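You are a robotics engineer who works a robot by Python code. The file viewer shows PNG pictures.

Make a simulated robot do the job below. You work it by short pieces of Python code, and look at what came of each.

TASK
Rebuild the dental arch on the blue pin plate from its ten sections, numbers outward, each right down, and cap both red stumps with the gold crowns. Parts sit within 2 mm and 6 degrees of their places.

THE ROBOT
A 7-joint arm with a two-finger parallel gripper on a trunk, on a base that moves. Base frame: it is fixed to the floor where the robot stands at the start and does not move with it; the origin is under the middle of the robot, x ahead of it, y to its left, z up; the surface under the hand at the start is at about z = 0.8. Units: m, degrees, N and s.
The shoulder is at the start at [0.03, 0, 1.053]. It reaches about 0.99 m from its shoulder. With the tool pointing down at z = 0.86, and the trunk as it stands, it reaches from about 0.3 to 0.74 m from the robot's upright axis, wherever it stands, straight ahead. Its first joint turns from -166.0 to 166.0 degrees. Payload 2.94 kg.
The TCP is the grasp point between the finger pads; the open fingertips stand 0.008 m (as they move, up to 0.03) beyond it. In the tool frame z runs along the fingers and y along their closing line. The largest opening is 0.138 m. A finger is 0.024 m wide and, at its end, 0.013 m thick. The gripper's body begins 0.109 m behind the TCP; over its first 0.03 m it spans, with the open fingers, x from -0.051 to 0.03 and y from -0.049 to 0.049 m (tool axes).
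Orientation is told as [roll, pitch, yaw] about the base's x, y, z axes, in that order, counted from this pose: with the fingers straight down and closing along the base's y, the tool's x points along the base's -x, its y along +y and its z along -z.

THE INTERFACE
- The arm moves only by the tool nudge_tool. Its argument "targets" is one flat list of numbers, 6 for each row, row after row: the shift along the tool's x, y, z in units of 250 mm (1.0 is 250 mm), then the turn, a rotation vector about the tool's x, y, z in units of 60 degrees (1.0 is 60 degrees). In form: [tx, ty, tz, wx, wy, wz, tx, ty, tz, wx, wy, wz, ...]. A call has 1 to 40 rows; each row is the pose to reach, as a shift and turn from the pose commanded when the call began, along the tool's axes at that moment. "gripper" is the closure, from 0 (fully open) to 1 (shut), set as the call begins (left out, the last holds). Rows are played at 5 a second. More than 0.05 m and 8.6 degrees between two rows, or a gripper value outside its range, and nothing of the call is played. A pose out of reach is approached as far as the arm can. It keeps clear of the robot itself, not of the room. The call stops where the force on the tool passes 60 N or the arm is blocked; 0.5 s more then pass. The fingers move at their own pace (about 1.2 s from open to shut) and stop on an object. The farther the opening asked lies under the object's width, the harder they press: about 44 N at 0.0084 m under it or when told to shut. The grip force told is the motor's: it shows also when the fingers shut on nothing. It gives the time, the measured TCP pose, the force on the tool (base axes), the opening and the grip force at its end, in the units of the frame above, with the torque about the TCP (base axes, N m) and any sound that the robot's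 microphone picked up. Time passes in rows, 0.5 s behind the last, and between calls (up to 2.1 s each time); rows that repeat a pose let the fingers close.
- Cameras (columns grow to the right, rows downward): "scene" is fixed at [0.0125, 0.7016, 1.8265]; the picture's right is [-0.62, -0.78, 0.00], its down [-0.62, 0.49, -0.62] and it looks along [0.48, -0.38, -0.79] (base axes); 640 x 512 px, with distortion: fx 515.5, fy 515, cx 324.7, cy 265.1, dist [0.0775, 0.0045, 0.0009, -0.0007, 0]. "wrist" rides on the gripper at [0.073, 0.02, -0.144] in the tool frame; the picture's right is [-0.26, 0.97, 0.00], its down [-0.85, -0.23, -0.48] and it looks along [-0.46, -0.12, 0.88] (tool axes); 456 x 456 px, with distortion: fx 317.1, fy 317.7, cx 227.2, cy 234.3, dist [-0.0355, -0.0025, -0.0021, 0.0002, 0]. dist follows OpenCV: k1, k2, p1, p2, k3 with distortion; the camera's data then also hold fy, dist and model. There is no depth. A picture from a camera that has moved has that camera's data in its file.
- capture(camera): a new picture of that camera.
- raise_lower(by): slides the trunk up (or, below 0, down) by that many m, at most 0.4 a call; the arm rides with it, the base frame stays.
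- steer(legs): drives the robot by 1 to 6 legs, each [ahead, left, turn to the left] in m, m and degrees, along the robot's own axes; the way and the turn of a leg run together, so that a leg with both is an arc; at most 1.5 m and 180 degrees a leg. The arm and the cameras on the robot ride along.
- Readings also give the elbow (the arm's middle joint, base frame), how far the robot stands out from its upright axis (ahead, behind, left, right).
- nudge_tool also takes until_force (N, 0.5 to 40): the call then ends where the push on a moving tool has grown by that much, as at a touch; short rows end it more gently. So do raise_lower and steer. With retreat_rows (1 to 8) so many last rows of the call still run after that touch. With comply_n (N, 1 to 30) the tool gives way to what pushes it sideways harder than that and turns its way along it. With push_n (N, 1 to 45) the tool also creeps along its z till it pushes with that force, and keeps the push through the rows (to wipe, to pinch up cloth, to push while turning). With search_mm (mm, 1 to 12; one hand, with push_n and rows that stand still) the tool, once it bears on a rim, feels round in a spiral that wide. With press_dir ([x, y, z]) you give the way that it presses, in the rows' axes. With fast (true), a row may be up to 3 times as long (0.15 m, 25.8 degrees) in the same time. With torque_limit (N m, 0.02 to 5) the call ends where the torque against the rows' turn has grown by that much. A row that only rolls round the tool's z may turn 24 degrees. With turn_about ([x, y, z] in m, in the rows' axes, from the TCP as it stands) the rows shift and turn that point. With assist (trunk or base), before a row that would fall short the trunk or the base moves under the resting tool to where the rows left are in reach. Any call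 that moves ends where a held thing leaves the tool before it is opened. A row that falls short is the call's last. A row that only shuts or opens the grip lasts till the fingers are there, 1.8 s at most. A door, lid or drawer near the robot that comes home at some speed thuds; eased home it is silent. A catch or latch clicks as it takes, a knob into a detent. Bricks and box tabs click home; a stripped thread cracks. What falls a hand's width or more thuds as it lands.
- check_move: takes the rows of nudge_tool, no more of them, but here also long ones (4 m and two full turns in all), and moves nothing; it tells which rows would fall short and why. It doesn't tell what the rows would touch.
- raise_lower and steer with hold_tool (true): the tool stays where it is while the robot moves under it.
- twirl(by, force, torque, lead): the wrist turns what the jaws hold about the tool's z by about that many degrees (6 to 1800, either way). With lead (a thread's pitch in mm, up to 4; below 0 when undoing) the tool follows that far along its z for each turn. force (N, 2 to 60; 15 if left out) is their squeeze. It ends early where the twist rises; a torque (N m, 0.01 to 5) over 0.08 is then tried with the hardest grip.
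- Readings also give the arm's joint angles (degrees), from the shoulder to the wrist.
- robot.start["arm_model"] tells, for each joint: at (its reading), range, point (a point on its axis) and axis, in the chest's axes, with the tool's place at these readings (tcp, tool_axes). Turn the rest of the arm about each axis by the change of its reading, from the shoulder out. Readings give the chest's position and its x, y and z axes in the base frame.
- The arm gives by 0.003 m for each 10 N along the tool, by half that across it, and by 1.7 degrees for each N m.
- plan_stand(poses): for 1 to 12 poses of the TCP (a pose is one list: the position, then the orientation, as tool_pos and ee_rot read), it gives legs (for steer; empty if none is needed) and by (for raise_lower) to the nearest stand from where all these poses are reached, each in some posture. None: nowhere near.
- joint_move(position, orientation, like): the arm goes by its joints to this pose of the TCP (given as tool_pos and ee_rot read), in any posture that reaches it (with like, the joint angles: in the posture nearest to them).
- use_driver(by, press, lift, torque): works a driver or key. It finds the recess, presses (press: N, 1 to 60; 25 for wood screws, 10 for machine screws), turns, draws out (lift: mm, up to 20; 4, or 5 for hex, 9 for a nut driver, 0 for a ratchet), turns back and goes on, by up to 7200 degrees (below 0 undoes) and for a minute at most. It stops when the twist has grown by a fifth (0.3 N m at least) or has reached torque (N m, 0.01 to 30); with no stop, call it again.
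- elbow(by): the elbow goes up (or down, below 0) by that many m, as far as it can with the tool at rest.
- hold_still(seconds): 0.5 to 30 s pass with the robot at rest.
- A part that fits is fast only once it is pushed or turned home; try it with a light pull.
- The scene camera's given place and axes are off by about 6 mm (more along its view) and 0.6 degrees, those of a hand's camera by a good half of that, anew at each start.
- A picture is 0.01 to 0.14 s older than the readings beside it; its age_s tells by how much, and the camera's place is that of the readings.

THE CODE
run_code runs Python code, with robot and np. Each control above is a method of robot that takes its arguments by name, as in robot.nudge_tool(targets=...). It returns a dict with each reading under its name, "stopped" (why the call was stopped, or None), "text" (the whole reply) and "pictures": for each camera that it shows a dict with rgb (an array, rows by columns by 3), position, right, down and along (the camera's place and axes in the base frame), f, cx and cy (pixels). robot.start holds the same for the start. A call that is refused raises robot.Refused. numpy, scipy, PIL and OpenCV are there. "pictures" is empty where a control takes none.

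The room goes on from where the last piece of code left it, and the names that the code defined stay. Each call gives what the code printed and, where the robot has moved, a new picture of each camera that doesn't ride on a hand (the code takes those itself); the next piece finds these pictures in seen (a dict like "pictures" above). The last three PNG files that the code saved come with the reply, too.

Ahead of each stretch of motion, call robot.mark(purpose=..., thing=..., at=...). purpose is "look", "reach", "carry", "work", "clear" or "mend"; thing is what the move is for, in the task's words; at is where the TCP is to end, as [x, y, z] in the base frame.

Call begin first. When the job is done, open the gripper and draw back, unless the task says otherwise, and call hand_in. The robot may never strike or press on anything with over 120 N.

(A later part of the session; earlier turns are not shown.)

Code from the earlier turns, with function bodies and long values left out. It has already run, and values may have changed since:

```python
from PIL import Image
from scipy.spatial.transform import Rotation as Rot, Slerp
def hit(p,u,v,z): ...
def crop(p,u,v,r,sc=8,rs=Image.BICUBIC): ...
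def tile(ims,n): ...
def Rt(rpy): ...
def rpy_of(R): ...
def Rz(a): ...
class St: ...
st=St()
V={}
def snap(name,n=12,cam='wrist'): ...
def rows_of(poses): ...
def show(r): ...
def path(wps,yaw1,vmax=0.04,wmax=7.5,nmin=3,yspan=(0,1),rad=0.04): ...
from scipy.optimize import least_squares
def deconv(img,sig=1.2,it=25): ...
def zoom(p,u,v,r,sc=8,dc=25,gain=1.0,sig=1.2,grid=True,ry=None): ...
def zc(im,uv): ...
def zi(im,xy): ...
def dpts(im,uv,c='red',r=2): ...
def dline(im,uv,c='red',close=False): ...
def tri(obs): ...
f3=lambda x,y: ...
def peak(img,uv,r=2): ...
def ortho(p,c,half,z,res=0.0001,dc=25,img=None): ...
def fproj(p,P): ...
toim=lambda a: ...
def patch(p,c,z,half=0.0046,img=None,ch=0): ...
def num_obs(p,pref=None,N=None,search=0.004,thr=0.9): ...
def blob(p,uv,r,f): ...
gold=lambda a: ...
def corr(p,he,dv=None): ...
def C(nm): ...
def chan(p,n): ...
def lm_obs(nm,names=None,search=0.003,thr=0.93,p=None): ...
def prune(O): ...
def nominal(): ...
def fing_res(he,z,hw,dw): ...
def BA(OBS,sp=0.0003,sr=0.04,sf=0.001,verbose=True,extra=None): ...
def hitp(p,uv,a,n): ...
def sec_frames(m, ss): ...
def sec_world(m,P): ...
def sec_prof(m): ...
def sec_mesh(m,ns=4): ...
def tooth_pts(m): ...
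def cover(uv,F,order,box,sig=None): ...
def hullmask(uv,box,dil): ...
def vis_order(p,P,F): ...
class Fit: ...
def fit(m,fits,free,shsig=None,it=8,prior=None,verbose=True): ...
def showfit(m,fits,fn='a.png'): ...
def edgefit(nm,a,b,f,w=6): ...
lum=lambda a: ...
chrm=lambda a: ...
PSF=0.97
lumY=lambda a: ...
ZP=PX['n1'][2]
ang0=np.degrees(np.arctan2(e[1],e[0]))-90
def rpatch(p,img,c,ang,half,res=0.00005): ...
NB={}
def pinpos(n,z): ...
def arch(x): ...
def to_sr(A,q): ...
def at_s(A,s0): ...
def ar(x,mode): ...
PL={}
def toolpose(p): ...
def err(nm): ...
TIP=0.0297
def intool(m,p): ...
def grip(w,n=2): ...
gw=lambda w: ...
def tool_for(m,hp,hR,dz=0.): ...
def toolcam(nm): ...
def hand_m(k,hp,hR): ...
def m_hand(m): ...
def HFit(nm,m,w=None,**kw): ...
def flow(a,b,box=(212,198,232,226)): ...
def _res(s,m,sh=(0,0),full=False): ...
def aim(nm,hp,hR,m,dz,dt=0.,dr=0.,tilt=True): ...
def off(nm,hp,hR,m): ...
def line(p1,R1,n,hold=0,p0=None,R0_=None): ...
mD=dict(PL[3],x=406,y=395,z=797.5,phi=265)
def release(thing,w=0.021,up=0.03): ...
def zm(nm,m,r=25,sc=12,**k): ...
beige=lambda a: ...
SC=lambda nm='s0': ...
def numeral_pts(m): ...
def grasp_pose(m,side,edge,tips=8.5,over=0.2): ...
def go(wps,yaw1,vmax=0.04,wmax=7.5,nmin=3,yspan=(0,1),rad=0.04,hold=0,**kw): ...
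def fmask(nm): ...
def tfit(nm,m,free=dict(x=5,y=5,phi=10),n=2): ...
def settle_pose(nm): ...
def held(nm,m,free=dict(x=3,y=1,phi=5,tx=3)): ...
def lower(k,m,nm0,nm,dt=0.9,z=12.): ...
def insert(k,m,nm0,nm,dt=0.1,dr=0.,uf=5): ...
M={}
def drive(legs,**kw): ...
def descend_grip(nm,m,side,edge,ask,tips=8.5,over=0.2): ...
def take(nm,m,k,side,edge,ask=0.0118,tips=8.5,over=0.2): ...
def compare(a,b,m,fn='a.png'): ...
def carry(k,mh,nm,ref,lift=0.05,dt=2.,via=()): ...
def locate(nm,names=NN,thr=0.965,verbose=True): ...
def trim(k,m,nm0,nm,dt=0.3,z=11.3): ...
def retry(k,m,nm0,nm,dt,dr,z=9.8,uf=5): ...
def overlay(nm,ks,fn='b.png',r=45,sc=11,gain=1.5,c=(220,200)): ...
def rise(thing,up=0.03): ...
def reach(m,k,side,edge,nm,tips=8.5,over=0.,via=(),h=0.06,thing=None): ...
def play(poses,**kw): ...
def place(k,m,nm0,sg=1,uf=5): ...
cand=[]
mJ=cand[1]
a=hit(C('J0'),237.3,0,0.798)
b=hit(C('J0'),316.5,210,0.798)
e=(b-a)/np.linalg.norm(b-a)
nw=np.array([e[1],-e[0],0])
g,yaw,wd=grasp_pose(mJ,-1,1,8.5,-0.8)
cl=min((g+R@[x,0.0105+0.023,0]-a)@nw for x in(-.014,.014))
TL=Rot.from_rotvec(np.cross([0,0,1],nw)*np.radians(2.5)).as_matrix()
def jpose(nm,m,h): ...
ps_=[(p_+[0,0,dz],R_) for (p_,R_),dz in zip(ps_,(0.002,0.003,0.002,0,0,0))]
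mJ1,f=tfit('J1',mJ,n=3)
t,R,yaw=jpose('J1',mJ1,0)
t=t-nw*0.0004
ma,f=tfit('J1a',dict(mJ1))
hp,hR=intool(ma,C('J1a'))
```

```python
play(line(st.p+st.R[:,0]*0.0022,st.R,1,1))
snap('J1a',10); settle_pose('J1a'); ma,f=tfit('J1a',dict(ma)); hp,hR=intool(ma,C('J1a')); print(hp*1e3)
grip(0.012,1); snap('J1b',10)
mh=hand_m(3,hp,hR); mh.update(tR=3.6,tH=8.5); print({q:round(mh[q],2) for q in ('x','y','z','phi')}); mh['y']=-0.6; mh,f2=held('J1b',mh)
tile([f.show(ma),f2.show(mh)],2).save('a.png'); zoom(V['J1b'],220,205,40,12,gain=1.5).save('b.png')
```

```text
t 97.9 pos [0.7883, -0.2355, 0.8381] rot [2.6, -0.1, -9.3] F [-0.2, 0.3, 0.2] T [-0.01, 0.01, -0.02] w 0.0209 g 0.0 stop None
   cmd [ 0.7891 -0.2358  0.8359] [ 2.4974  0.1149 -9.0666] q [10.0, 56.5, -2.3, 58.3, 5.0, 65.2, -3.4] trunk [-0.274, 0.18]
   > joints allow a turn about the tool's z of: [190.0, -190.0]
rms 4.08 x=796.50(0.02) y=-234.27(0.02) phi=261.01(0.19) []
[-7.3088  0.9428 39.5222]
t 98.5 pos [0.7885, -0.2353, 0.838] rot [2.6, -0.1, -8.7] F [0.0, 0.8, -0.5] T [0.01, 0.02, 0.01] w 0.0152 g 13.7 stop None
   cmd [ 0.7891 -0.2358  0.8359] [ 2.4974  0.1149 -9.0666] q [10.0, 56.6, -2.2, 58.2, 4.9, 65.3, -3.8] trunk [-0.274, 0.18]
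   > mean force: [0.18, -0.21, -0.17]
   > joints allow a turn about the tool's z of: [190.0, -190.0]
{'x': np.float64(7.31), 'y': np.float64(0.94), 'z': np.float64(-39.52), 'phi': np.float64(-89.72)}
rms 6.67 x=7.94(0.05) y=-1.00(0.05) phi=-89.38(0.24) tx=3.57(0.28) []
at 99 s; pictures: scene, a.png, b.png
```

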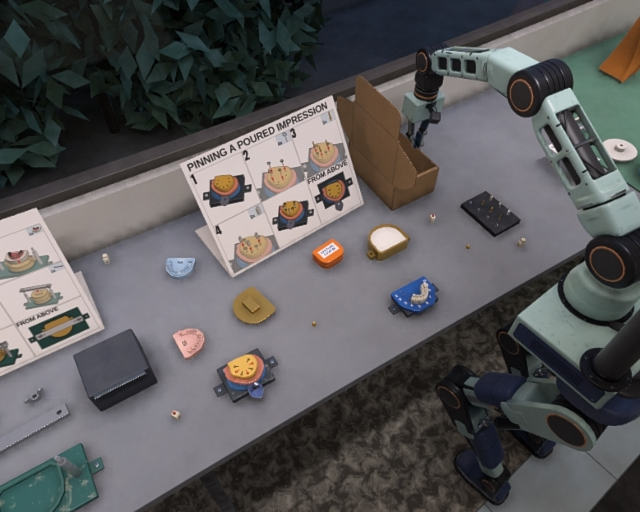

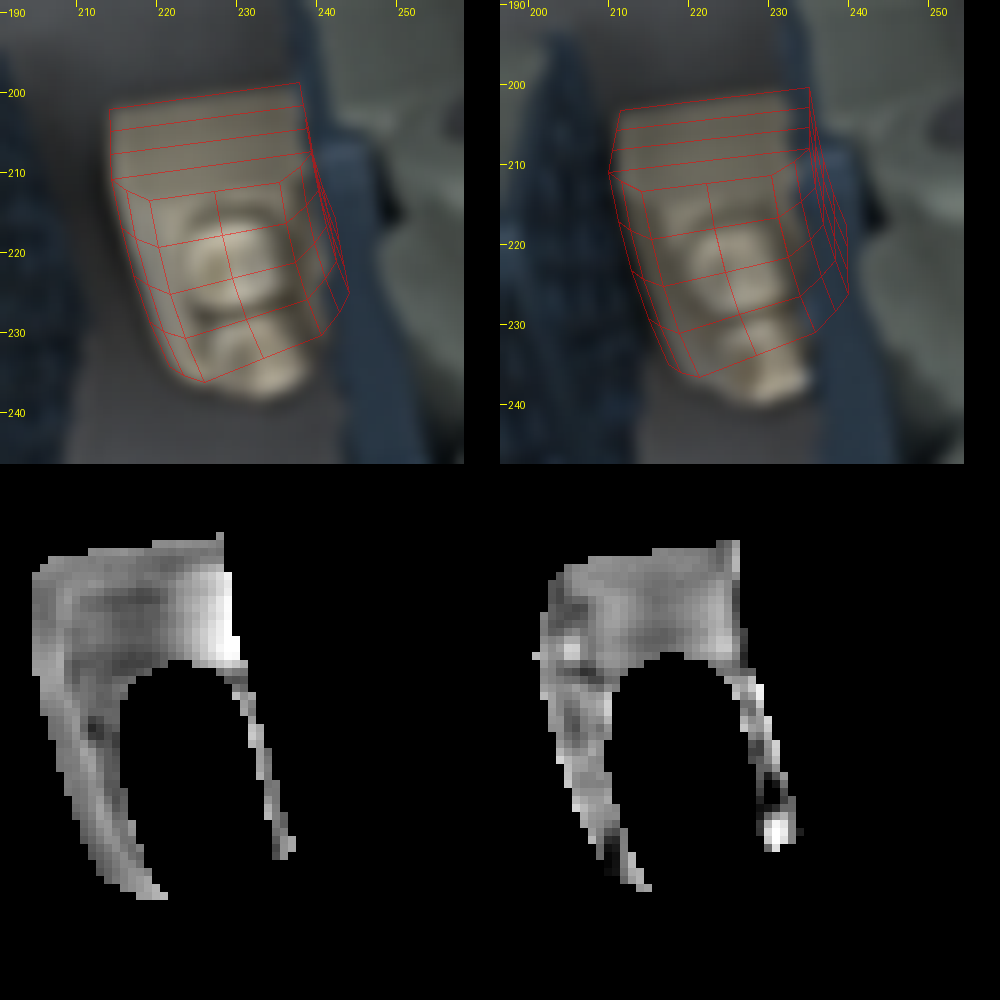

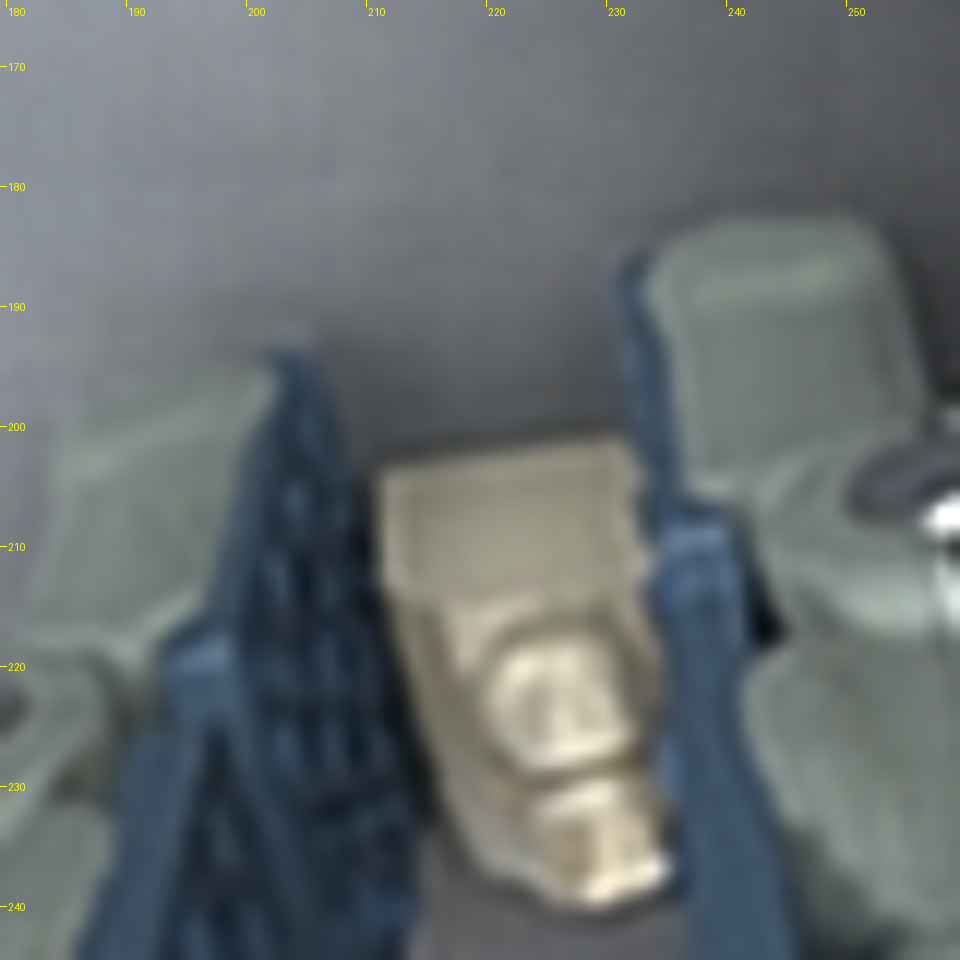

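```python
mh.update(x=7.85,y=-0.8,phi=-89.5,tx=0)
hp,hR=m_hand(mh); t0,yaw=tool_for(PL[3],hp,hR); print(t0,yaw)
robot.mark(purpose='carry',thing='section 3',at=list(t0))
Rk=st.R.copy()
ps_=path([st.p+[-0.002,-0.02,0.04],[0.70,-0.295,0.915],[0.497,-0.28,0.922]],yaw,rad=0.03,yspan=(0.12,1))
ps_=[(p_,(Rot.from_rotvec(Rot.from_matrix(TL).as_rotvec()*max(0,1-i/6)).as_matrix()@R_)) for i,(p_,R_) in enumerate(ps_)]
print(len(ps_)); play(ps_); st.yaw=yaw
def drive_to(x,y,h=0.,**kw):
    b=st.last['robot x, y, heading']; d=Rz(-b[2])@[x-b[0],y-b[1],0]; dh=h-b[2]
    return drive([[float(d[0]),float(d[1]),float(dh) if abs(dh)>2 else 0.]],**kw)
drive_to(0.042,0.29)
tgt=t0+Rz(PL[3]['phi'])@[0,-0.0025,0.029]+[0,0.0012,0]
go([tgt],yaw,vmax=0.012,hold=1)
snap('J2',14); locate('J2'); off('J2',hp,hR,PL[3]); compare('J1b','J2',mh); zoom(V['J2'],220,195,75,7,gain=1.4).save('b.png')
```

```text
[0.4225 0.1403 0.8637] -161.755524284814
27
t 104.4 pos [0.4946, -0.281, 0.9231] rot [-0.1, 0.1, -161.8] F [-0.3, -0.5, -0.1] T [-0.02, 0.01, 0.01] w 0.0152 g 13.3 stop None
   cmd [ 0.497 -0.28   0.922] [   0.        0.     -161.7555] q [-14.5, 13.5, -42.6, 121.5, 12.1, 49.3, 127.2] trunk [-0.274, 0.18]
   > joints allow a turn about the tool's z of: [90.0, -310.0]
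t 108.6 pos [0.4249, 0.1361, 0.9229] rot [-0.2, 0.0, -162.0] F [0.0, -1.1, -0.6] T [0.02, -0.02, 0.02] w 0.0152 g 13.3 stop None
   cmd [0.4249 0.1361 0.9229] [  -0.2    0.  -162. ] q [-14.5, 13.4, -42.5, 121.5, 12.1, 49.2, 127.1] trunk [-0.274, 0.18]
[0.0416, 0.2894, 0.3] [0.476, 0.283, 0.283, 0.283]
t 109.6 pos [0.4246, 0.1439, 0.8922] rot [-0.1, 0.0, -162.0] F [0.2, -0.1, 0.4] T [0.01, 0.02, 0.01] w 0.0152 g 13.7 stop None
   cmd [0.4249 0.1423 0.8927] [   0.        0.     -161.7555] q [-13.3, 16.7, -40.7, 123.8, 15.6, 44.5, 124.9] trunk [-0.274, 0.18]
   > joints allow a turn about the tool's z of: [90.0, -320.0]
J2 [('n1', 0.976), ('n2', 0.985), ('n9', 0.993), ('n10', 0.992)] dv [ 1.45 -0.65  0.23] 0.1 [-0.01  0.   -0.01] rms 0.026
J2 offset radial,tang,z [ 0.52 -3.35 29.33] rot [ 0.17 -0.08 -0.22]
at 110 s; pictures: scene, a.png, b.png
```

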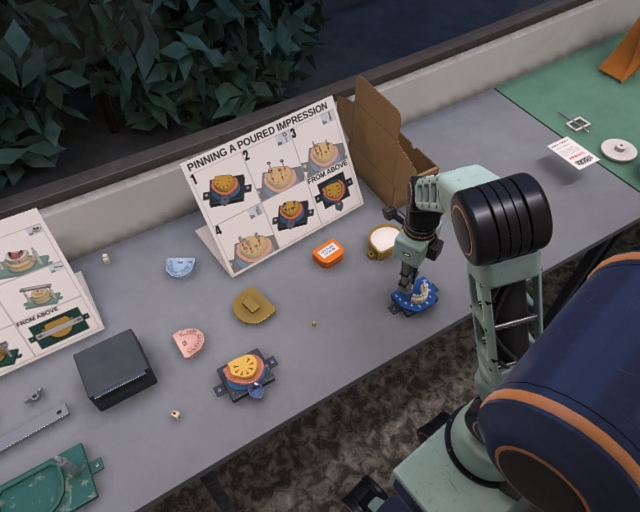

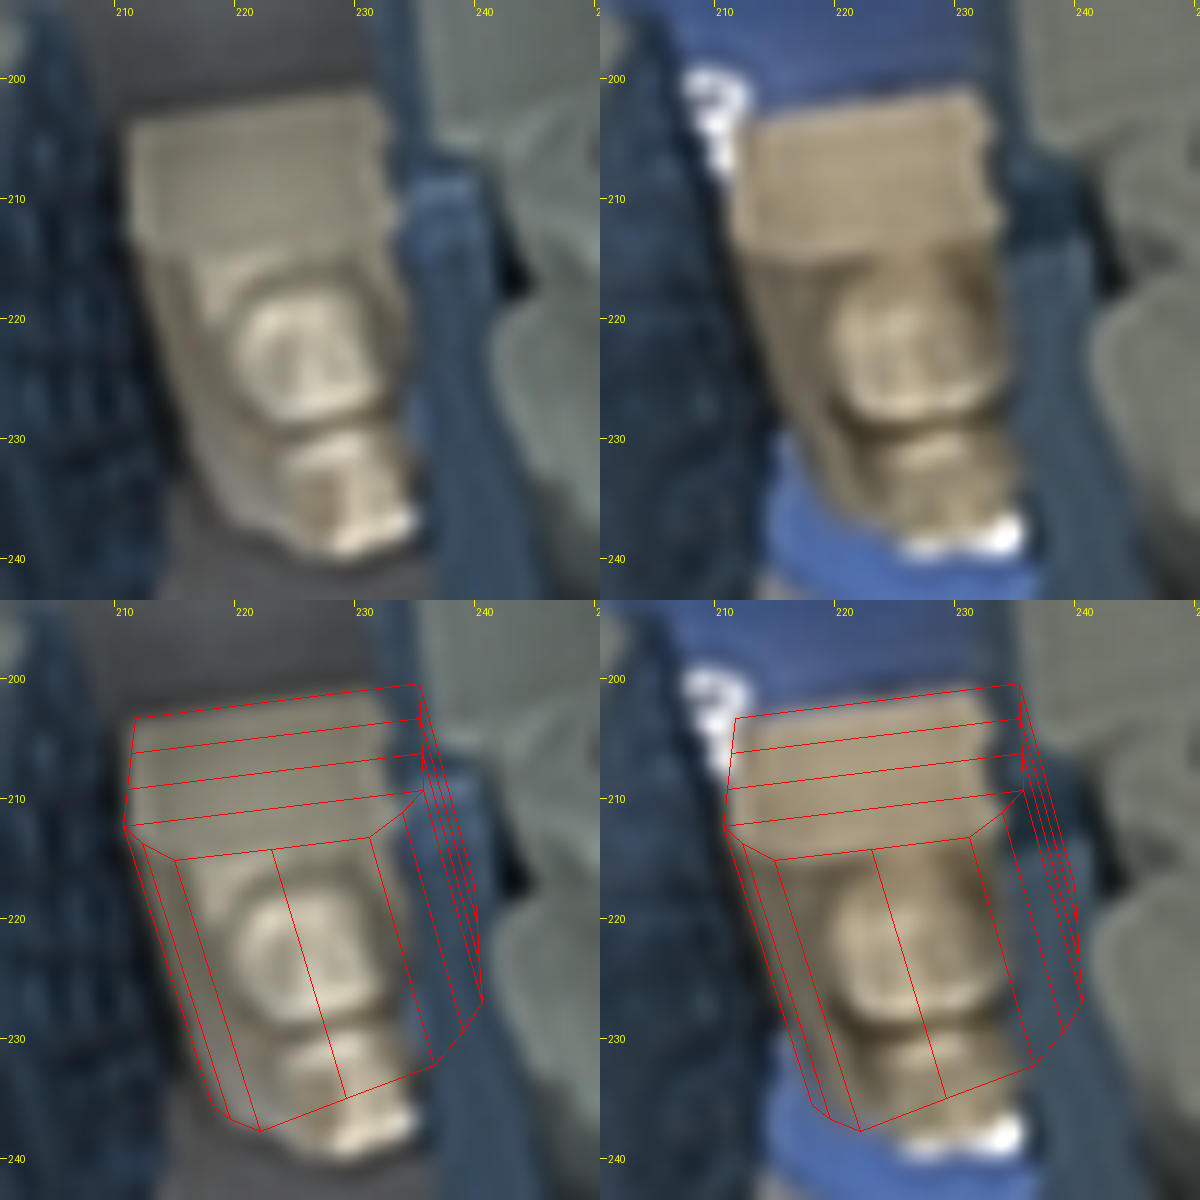

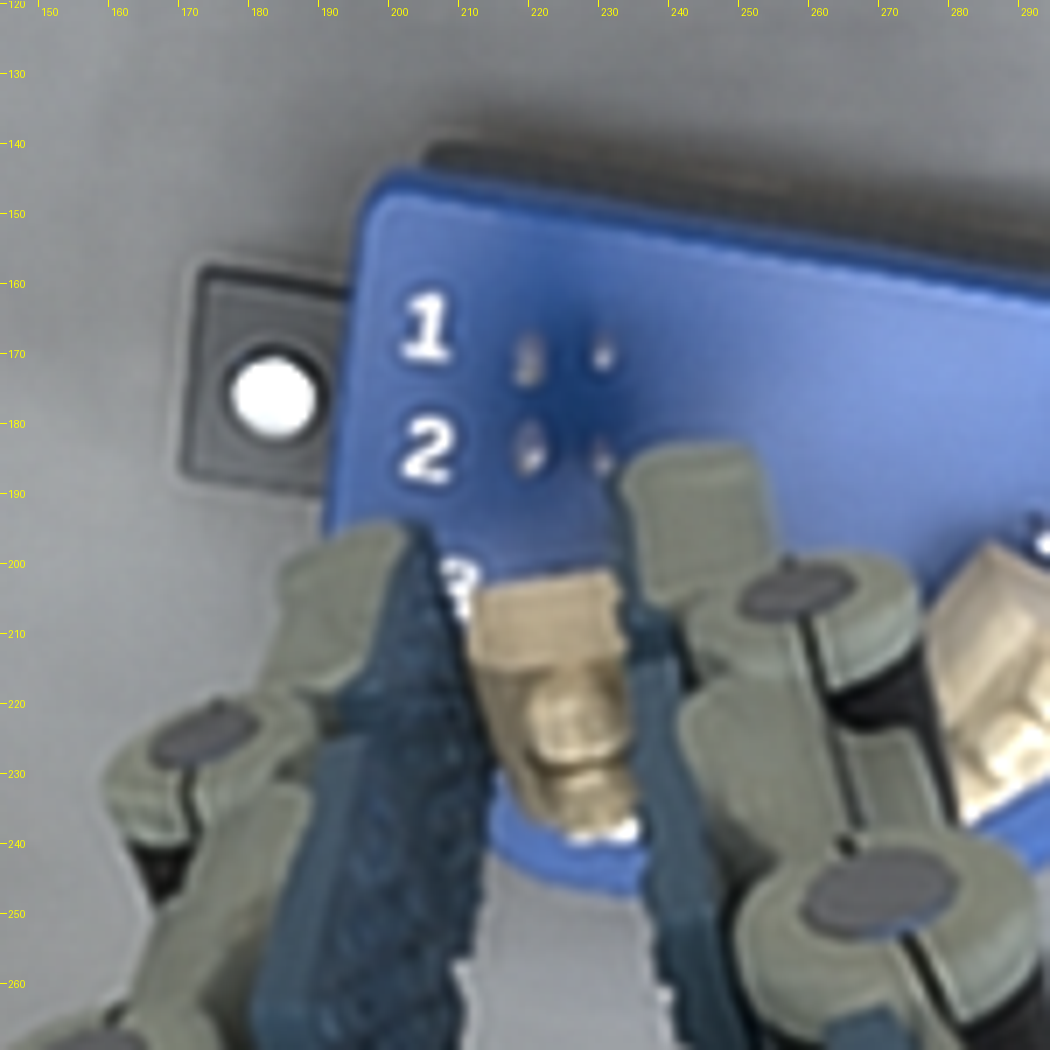

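```python
mh3=dict(mh,y=-0.85); place(3,mh3,'J2',-1)
```

```text
t 110.7 pos [0.4235, 0.14, 0.8742] rot [0.0, 0.0, -161.3] F [0.0, 0.9, -0.8] T [0.02, 0.07, -0.03] w 0.0152 g 13.1 stop None
   cmd [0.4227 0.141  0.8754] [   0.        0.     -161.5346] q [-11.4, 18.9, -39.4, 124.9, 18.1, 41.8, 121.8] trunk [-0.274, 0.18]
   > joints allow a turn about the tool's z of: [90.0, -360.0]
J2l [('n1', 0.971), ('n9', 0.993), ('n10', 0.991)] dv [ 1.68 -1.03  1.42] 1.19 [-0.   -0.    0.01] rms 0.071
J2l offset radial,tang,z [-0.82 -1.09 11.41] rot [ 0.15 -0.12  0.26]
t 113.5 pos [0.4207, 0.1424, 0.863] rot [0.0, 0.1, -161.4] F [0.9, 0.6, 0.3] T [-0.03, -0.01, 0.01] w 0.0152 g 13.3 stop stopped in row 10: the force on the tool changed by as much as was asked; the commanded pose now lies on the row's line, as far along as the tool got
   cmd [0.4215 0.1415 0.863 ] [   0.        0.     -161.7977] q [-10.6, 20.1, -38.5, 125.7, 19.5, 40.1, 120.5] trunk [-0.274, 0.18]
   > joints allow a turn about the tool's z of: [90.0, -360.0]
   > stopped in row 10: the force on the tool changed by as much as was asked; the commanded pose now lies on the row's line, as far along as the tool got
J2i [('n1', 0.988), ('n9', 0.994), ('n10', 0.991)] dv [ 2.52 -0.31 -1.68] -1.18 [ 0.02 -0.02  0.03] rms 0.019
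J2i offset radial,tang,z [ 0.45  0.3  -0.4 ] rot [ 0.07 -0.13  0.23]
at 113 s; pictures: scene, b.png
```

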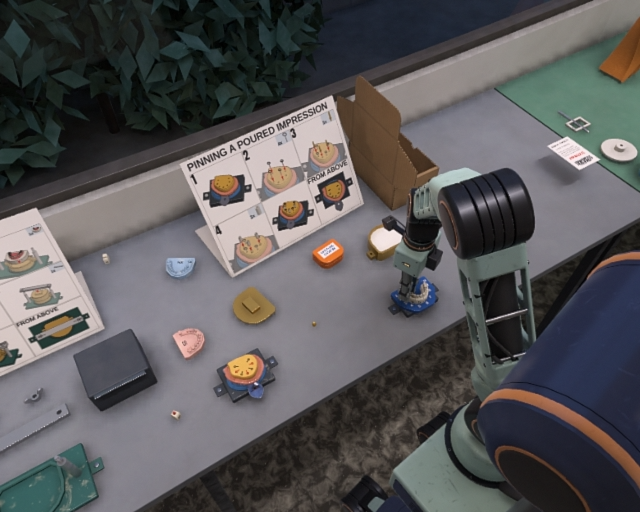

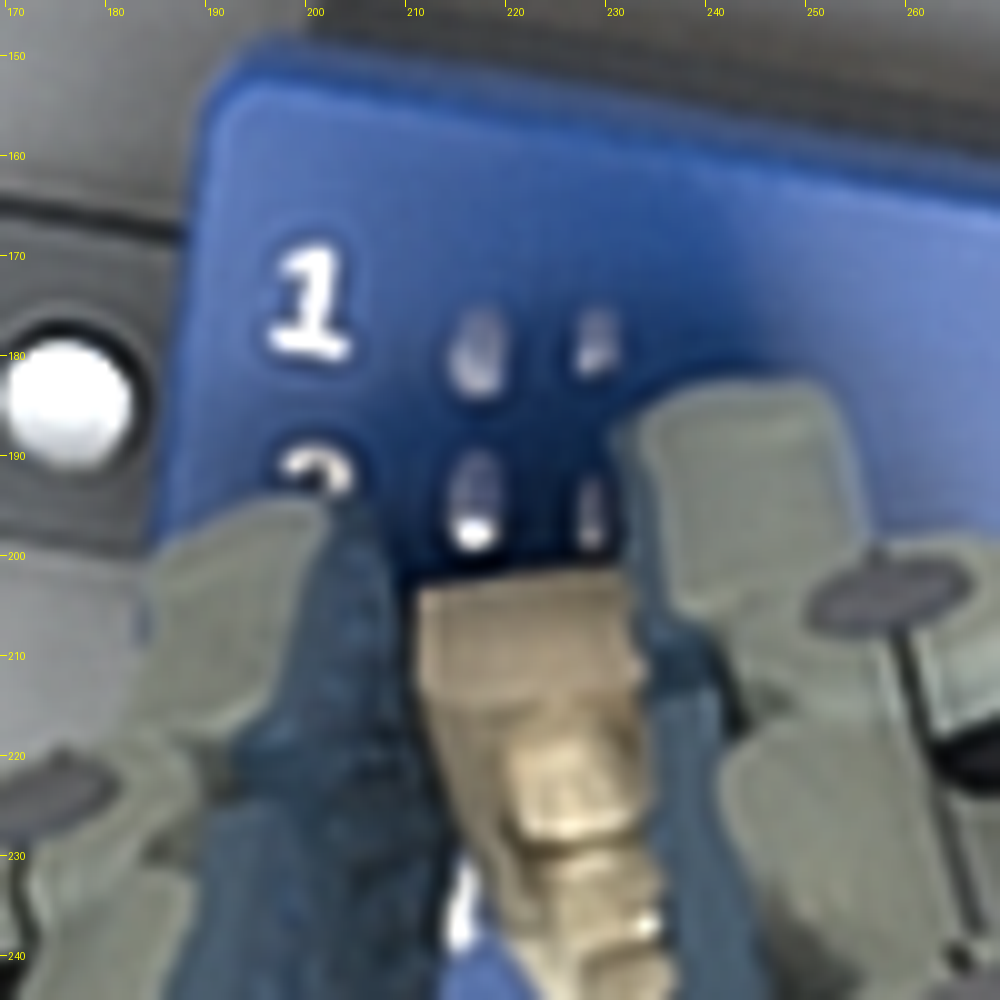

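```python
release('section 3',0.021,0.035)
snap('J5',8); locate('J5'); overlay('J5',[3,8],c=(250,205),r=55,sc=8)
robot.mark(purpose='reach',thing='stump section on the left',at=[0.512,0.69,0.836])
go([st.p+[0,0.04,0.015],[0.437,0.556,0.92]],-33,gripper=gw(0.029),wmax=8.2)
snap('E0',24); settle_pose('E0')
mE=dict(M['E'],tR=3.6,tH=7)
toim(V['E0']['img']).resize((912,912),Image.BICUBIC).save('w.png'); zm('E0',mE).save('a.png')
```

```text
t 114.9 pos [0.4209, 0.1413, 0.898] rot [-0.1, 0.1, -161.9] F [0.2, 0.2, -0.9] T [-0.02, -0.02, 0.02] w 0.0204 g 0.0 stop None
   cmd [0.4215 0.1415 0.898 ] [   0.        0.     -161.7977] q [-13.7, 15.5, -41.5, 124.1, 14.6, 45.1, 125.2] trunk [-0.274, 0.18]
   > joints allow a turn about the tool's z of: [90.0, -320.0]
J5 [('n1', 0.979), ('n2', 0.984), ('n9', 0.993), ('n10', 0.988)] dv [ 3.   -0.61 -0.56] 0.14 [-0.   -0.04 -0.06] rms 0.121
t 119.1 pos [0.4355, 0.558, 0.9185] rot [-0.3, -0.2, -32.8] F [0.0, -0.2, 0.6] T [0.0, -0.01, -0.02] w 0.0287 g 0.1 stop None
   cmd [0.437 0.556 0.92 ] [  0.   0. -33.] q [-40.1, 19.9, -4.4, 108.2, 1.5, 52.0, 68.3] trunk [-0.274, 0.18]
   > joints allow a turn about the tool's z of: [150.0, -290.0]
at 119 s; pictures: scene, b.png, w.png, a.png
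```

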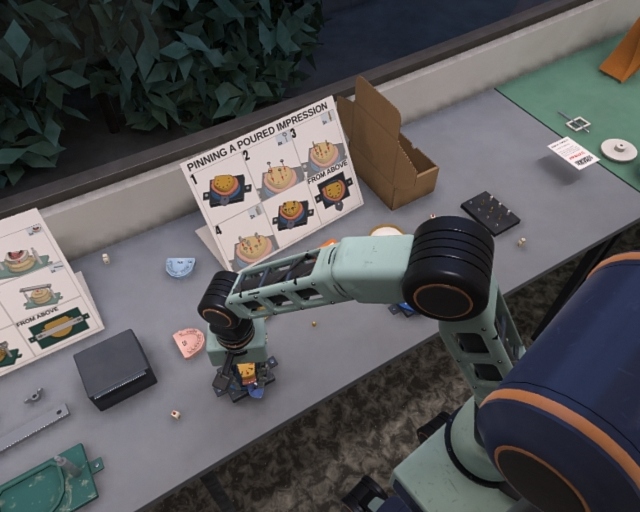

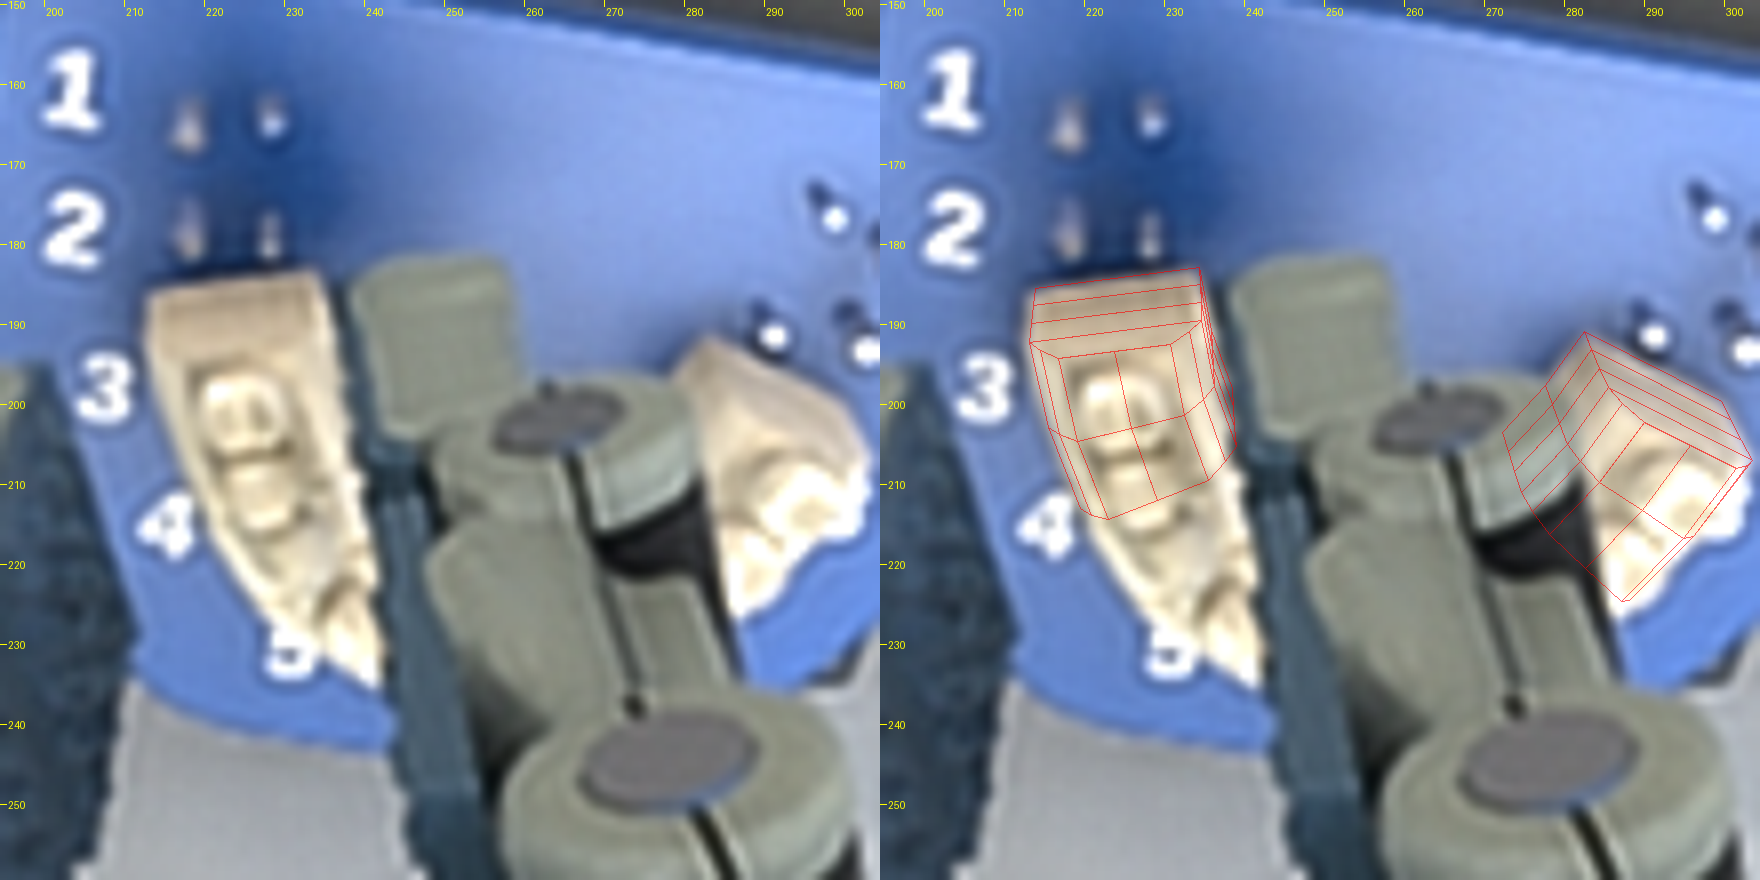

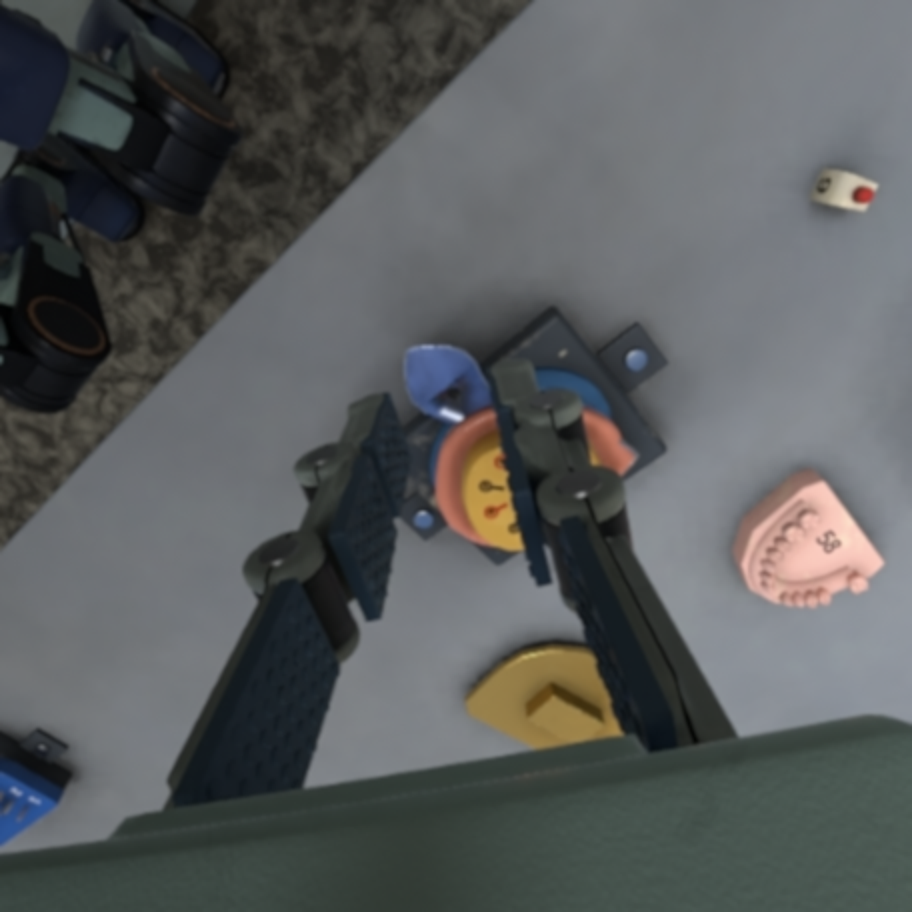

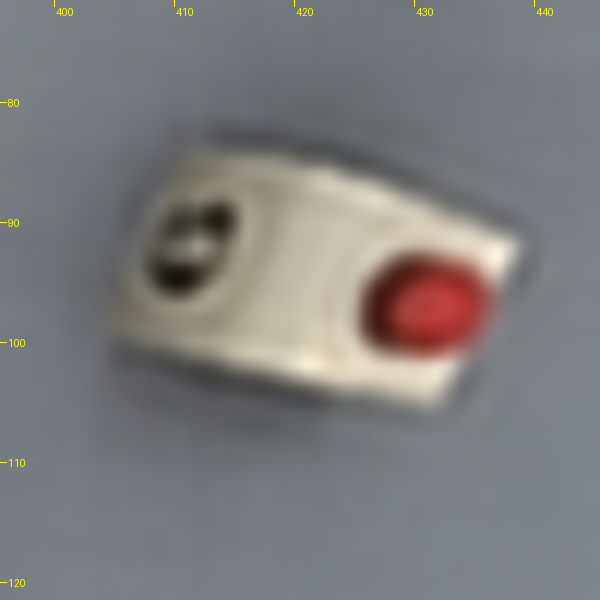

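```python
GL={}
p=C('w2'); dd=deconv(p['img'],0.95,40)
for k in range(1,11):
    a,g_=rpatch(p,lumY(dd),np.r_[NB[k]/1e3,ZP],ang0,0.005,0.0001); bgv=np.median(a); hi=np.percentile(a,95); i,j=np.where(a>bgv*0.45+hi*0.55)
    GL[k]=np.c_[-g_[j],g_[i]]*1e3
def readnum(nm,m,ks):
    q=C(nm); out=[]; N=fproj(q,sec_world(m,np.array([[m['T']/2,y,z] for y in (-3.8,3.8) for z in (1.5,11)])))
    lo=np.floor(N.min(0)).astype(int)-3; hi=np.ceil(N.max(0)).astype(int)+4; box=(*lo,*(hi-lo)); Mk=hullmask(N,box,0.3)
    yy,xx=np.mgrid[lo[1]:hi[1],lo[0]:hi[0]]; x=xx[Mk]; y=yy[Mk]; I=lumY(q['img'])[y,x]; xc=x-x.mean(); yc=y-y.mean()
    for k in ks:
        def r(t):
            G=GL[k][::2]*t[2]; uv=fproj(q,sec_world(m,np.c_[np.full(len(G),m['T']/2),G[:,0]+t[0],G[:,1]+t[1]]))
            T=np.exp(-((x[:,None]-uv[:,0])**2+(y[:,None]-uv[:,1])**2)/2/PSF**2).sum(1)
            D=np.c_[T,np.ones(len(x)),xc,yc]; return D@np.linalg.lstsq(D,I,rcond=None)[0]-I
        s=least_squares(r,[0,6,1.],bounds=([-2,3,0.7],[2,9,1.4])); out.append((k,round(float(np.std(s.fun)),2),s.x.round(2).tolist()))
    return sorted(out,key=lambda t:t[1])
print(readnum('C0',mD,range(1,11))[:3])
mE,f=tfit('E0',mE,n=3); print(readnum('E0',mE,range(1,11))[:4]); fit(mE,[f],dict(x=5,y=5,phi=10,L=2,th=10)); f.show(mE).save('a.png')
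```

```text
[(8, 4.17, [0.01, 6.66, 1.39]), (9, 7.58, [0.05, 6.79, 1.3]), (5, 7.63, [0.14, 6.54, 1.31])]
rms 2.83 x=509.59(0.03) y=698.90(0.02) phi=209.25(0.12) []
[(9, 3.73, [-0.14, 6.32, 1.33]), (5, 6.07, [-0.11, 6.96, 1.34]), (6, 6.13, [-0.08, 7.44, 1.37]), (8, 6.26, [-0.19, 6.64, 1.36])]
rms 2.75 x=509.69(0.03) y=698.91(0.02) phi=208.81(0.14) L=10.69(0.02) th=9.69(0.25) []
at 119 s; pictures: a.png
```

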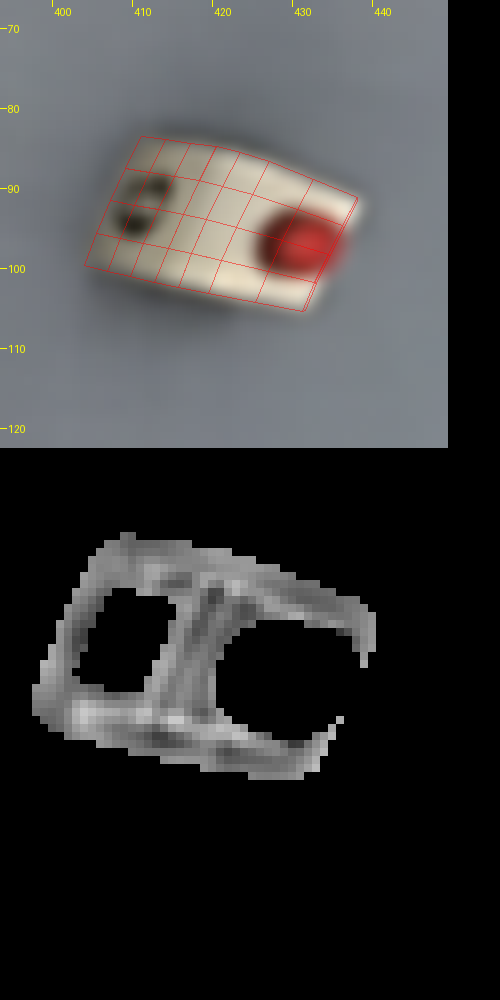

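```python
mE.update(sk=PL[9]['sk'])
mE1=reach(mE,9,-1,-1,'E1',over=-0.8,h=0.07)
mh=take('E1',mE1,9,-1,-1,0.012,8.0,-0.8)
```

```text
[0.5136 0.692  0.8364] -60.61231962758427 15.2921661784488
t 121.1 pos [0.5121, 0.6907, 0.8552] rot [-0.1, 0.0, -60.5] F [0.5, 0.2, -0.4] T [-0.01, -0.03, 0.07] w 0.0287 g 0.2 stop None
   cmd [0.5136 0.692  0.8564] [  0.       0.     -60.6123] q [-47.1, 45.6, -8.0, 76.6, 6.9, 58.4, 98.8] trunk [-0.274, 0.18]
   > mean force: [-0.03, 0.15, -0.39]
   > joints allow a turn about the tool's z of: [100.0, -310.0]
rms 2.61 x=509.14(0.02) y=698.44(0.02) phi=207.48(0.16) []
[0.0078 0.0007 0.0576] (array([-0.001 , -0.0007, -0.0006]), array([0.058 , 0.1777, 0.1414]))
t 122.2 pos [0.5143, 0.6915, 0.8355] rot [0.0, 0.1, -62.4] F [-0.2, -0.4, -0.8] T [0.01, -0.02, -0.02] w 0.0287 g 0.1 stop None
   cmd [0.514  0.6921 0.8365] [  0.       0.     -62.5255] q [-47.2, 47.2, -8.3, 76.9, 7.4, 56.5, 100.1] trunk [-0.274, 0.18]
   > joints allow a turn about the tool's z of: [100.0, -310.0]
rms 3.27 x=509.62(0.01) y=698.81(0.02) phi=207.91(0.16) []
before closing [ 8.1914 -0.4994 37.9645] miss [ 0.2612 -0.3905  0.2509]
t 122.7 pos [0.5143, 0.6916, 0.8354] rot [0.0, 0.1, -62.4] F [0.2, 0.4, -0.3] T [0.01, -0.01, 0.04] w 0.015 g 13.2 stop None
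   cmd [0.514  0.6921 0.8365] [  0.       0.     -62.5255] q [-47.2, 47.2, -8.2, 76.9, 7.4, 56.4, 100.2] trunk [-0.274, 0.18]
   > mean force: [0.36, -0.33, 0.19]
   > joints allow a turn about the tool's z of: [100.0, -310.0]
pre {'x': np.float64(-8.19), 'y': np.float64(-0.5), 'z': np.float64(-37.96), 'phi': np.float64(-89.73)}
rms 2.53 x=-7.50(0.03) y=-0.29(0.02) phi=-89.58(0.19) tx=0.54(0.14) []
at 123 s; pictures: scene, w.png, a.png, b.png
```

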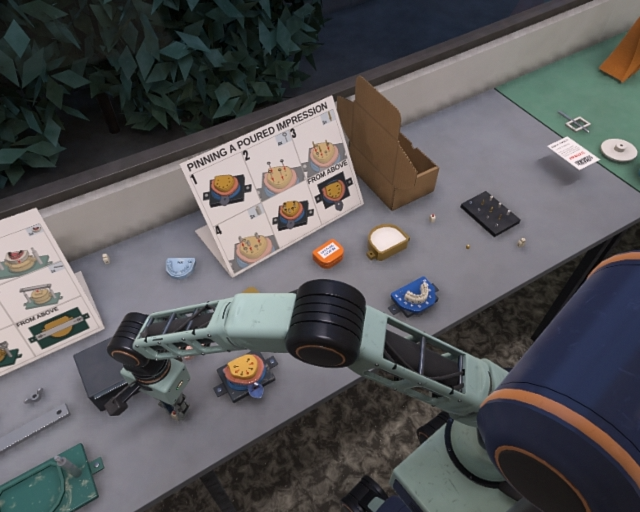

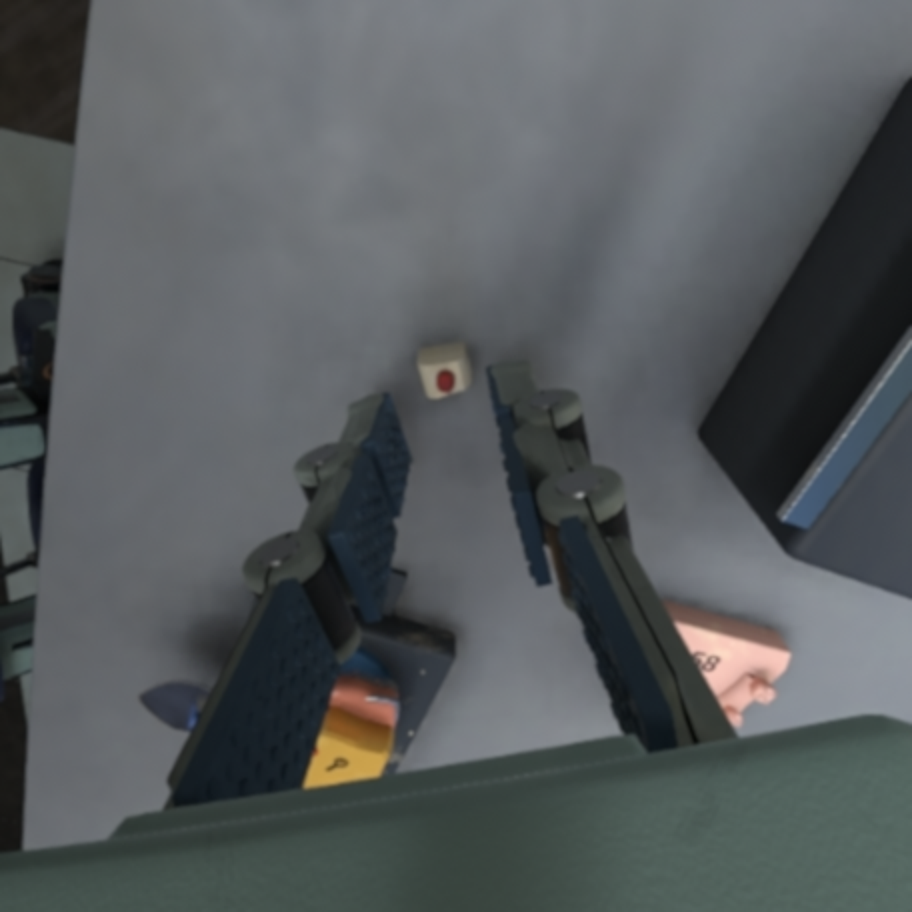

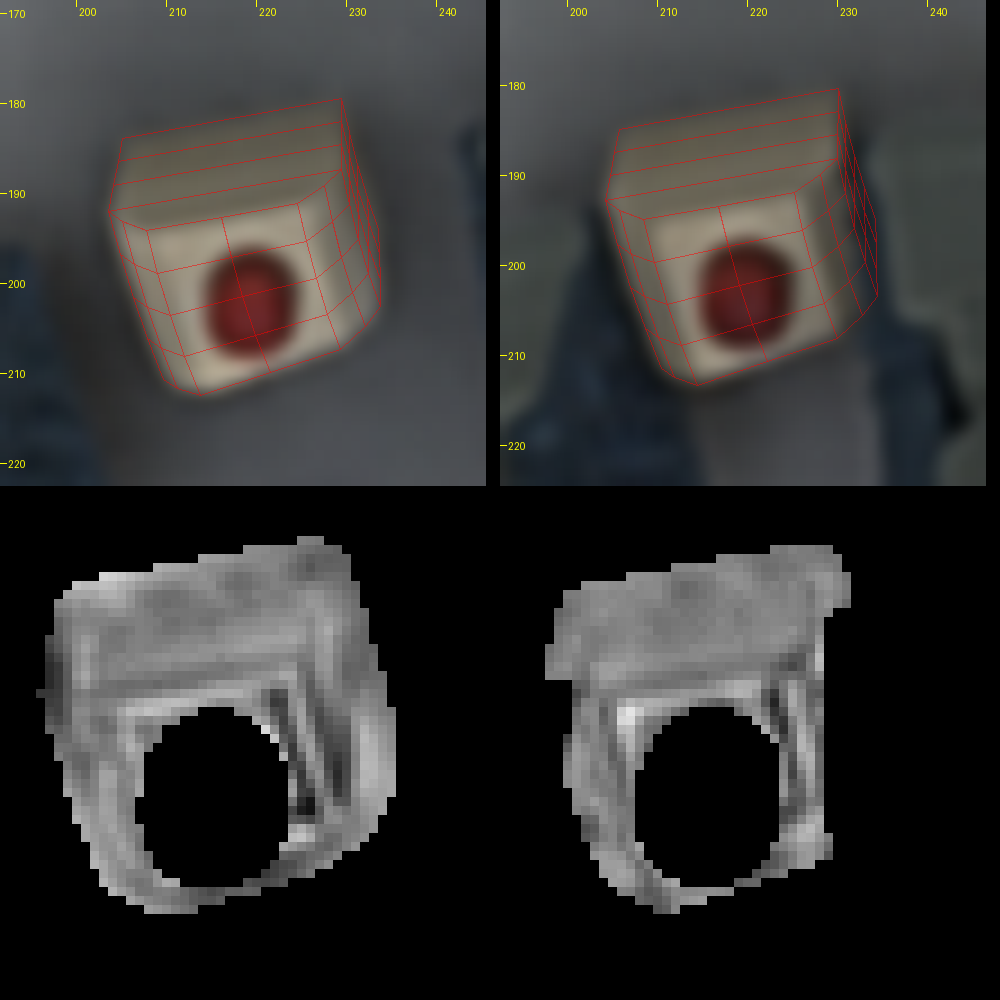

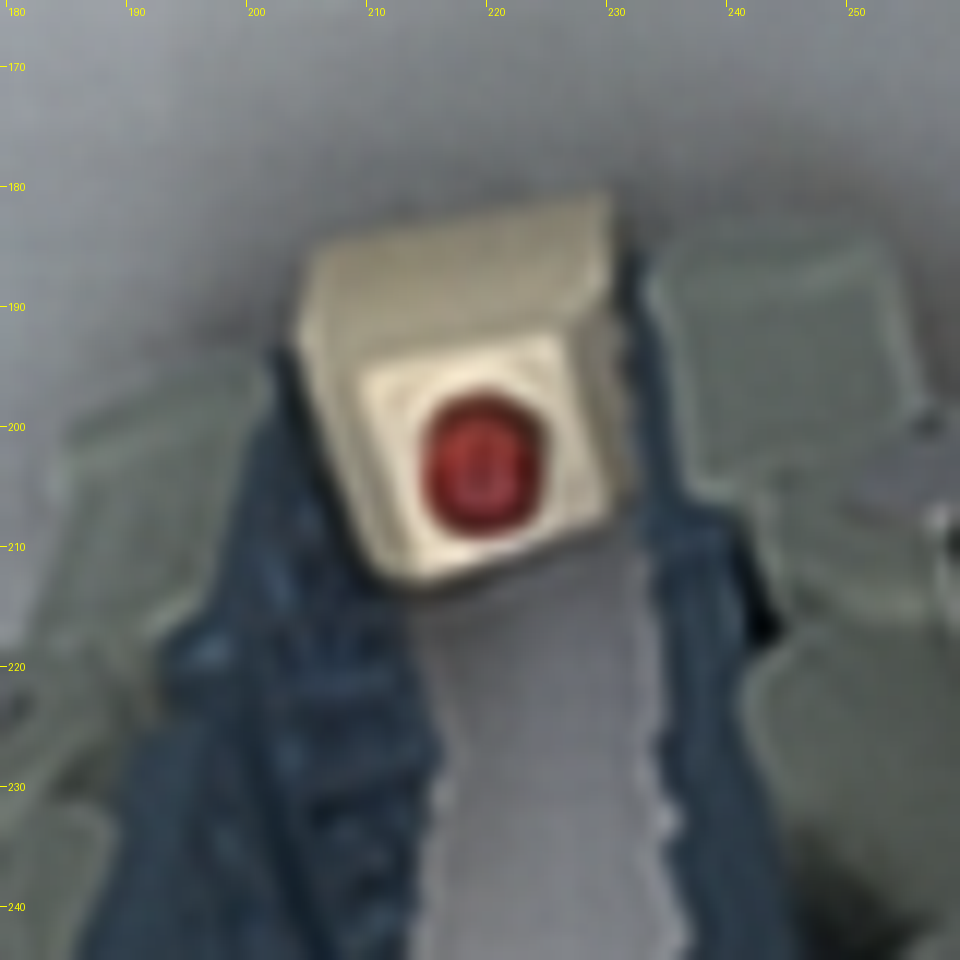

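```python
mh.update(x=-7.6,tx=0)
carry(9,mh,'E2','E1b',lift=0.07,dt=2.5,via=[[0.50,0.60,0.925]])
```

```text
t 127.4 pos [0.4292, 0.0865, 0.8909] rot [-0.1, 0.3, -19.8] F [0.2, 0.1, 0.2] T [-0.03, 0.0, -0.01] w 0.015 g 12.9 stop None
   cmd [0.4307 0.0864 0.8911] [  0.       0.     -19.7771] q [10.4, 18.2, -22.5, 118.3, 9.5, 45.4, -18.3] trunk [-0.274, 0.18]
   > joints allow a turn about the tool's z of: [240.0, -170.0]
E2 [('n1', 0.992), ('n2', 0.993), ('n3', 0.99), ('n4', 0.994), ('n5', 0.993), ('n6', 0.995), ('n7', 0.992), ('n8', 0.972), ('n9', 0.993)] dv [ 0.48 -0.69 -0.37] -0.33 [-0.   -0.03  0.  ] rms 0.063
E2 offset radial,tang,z [-0.12  0.76 29.45] rot [-0.18 -0.11  0.01]
at 127 s; pictures: scene, a.png, b.png
```

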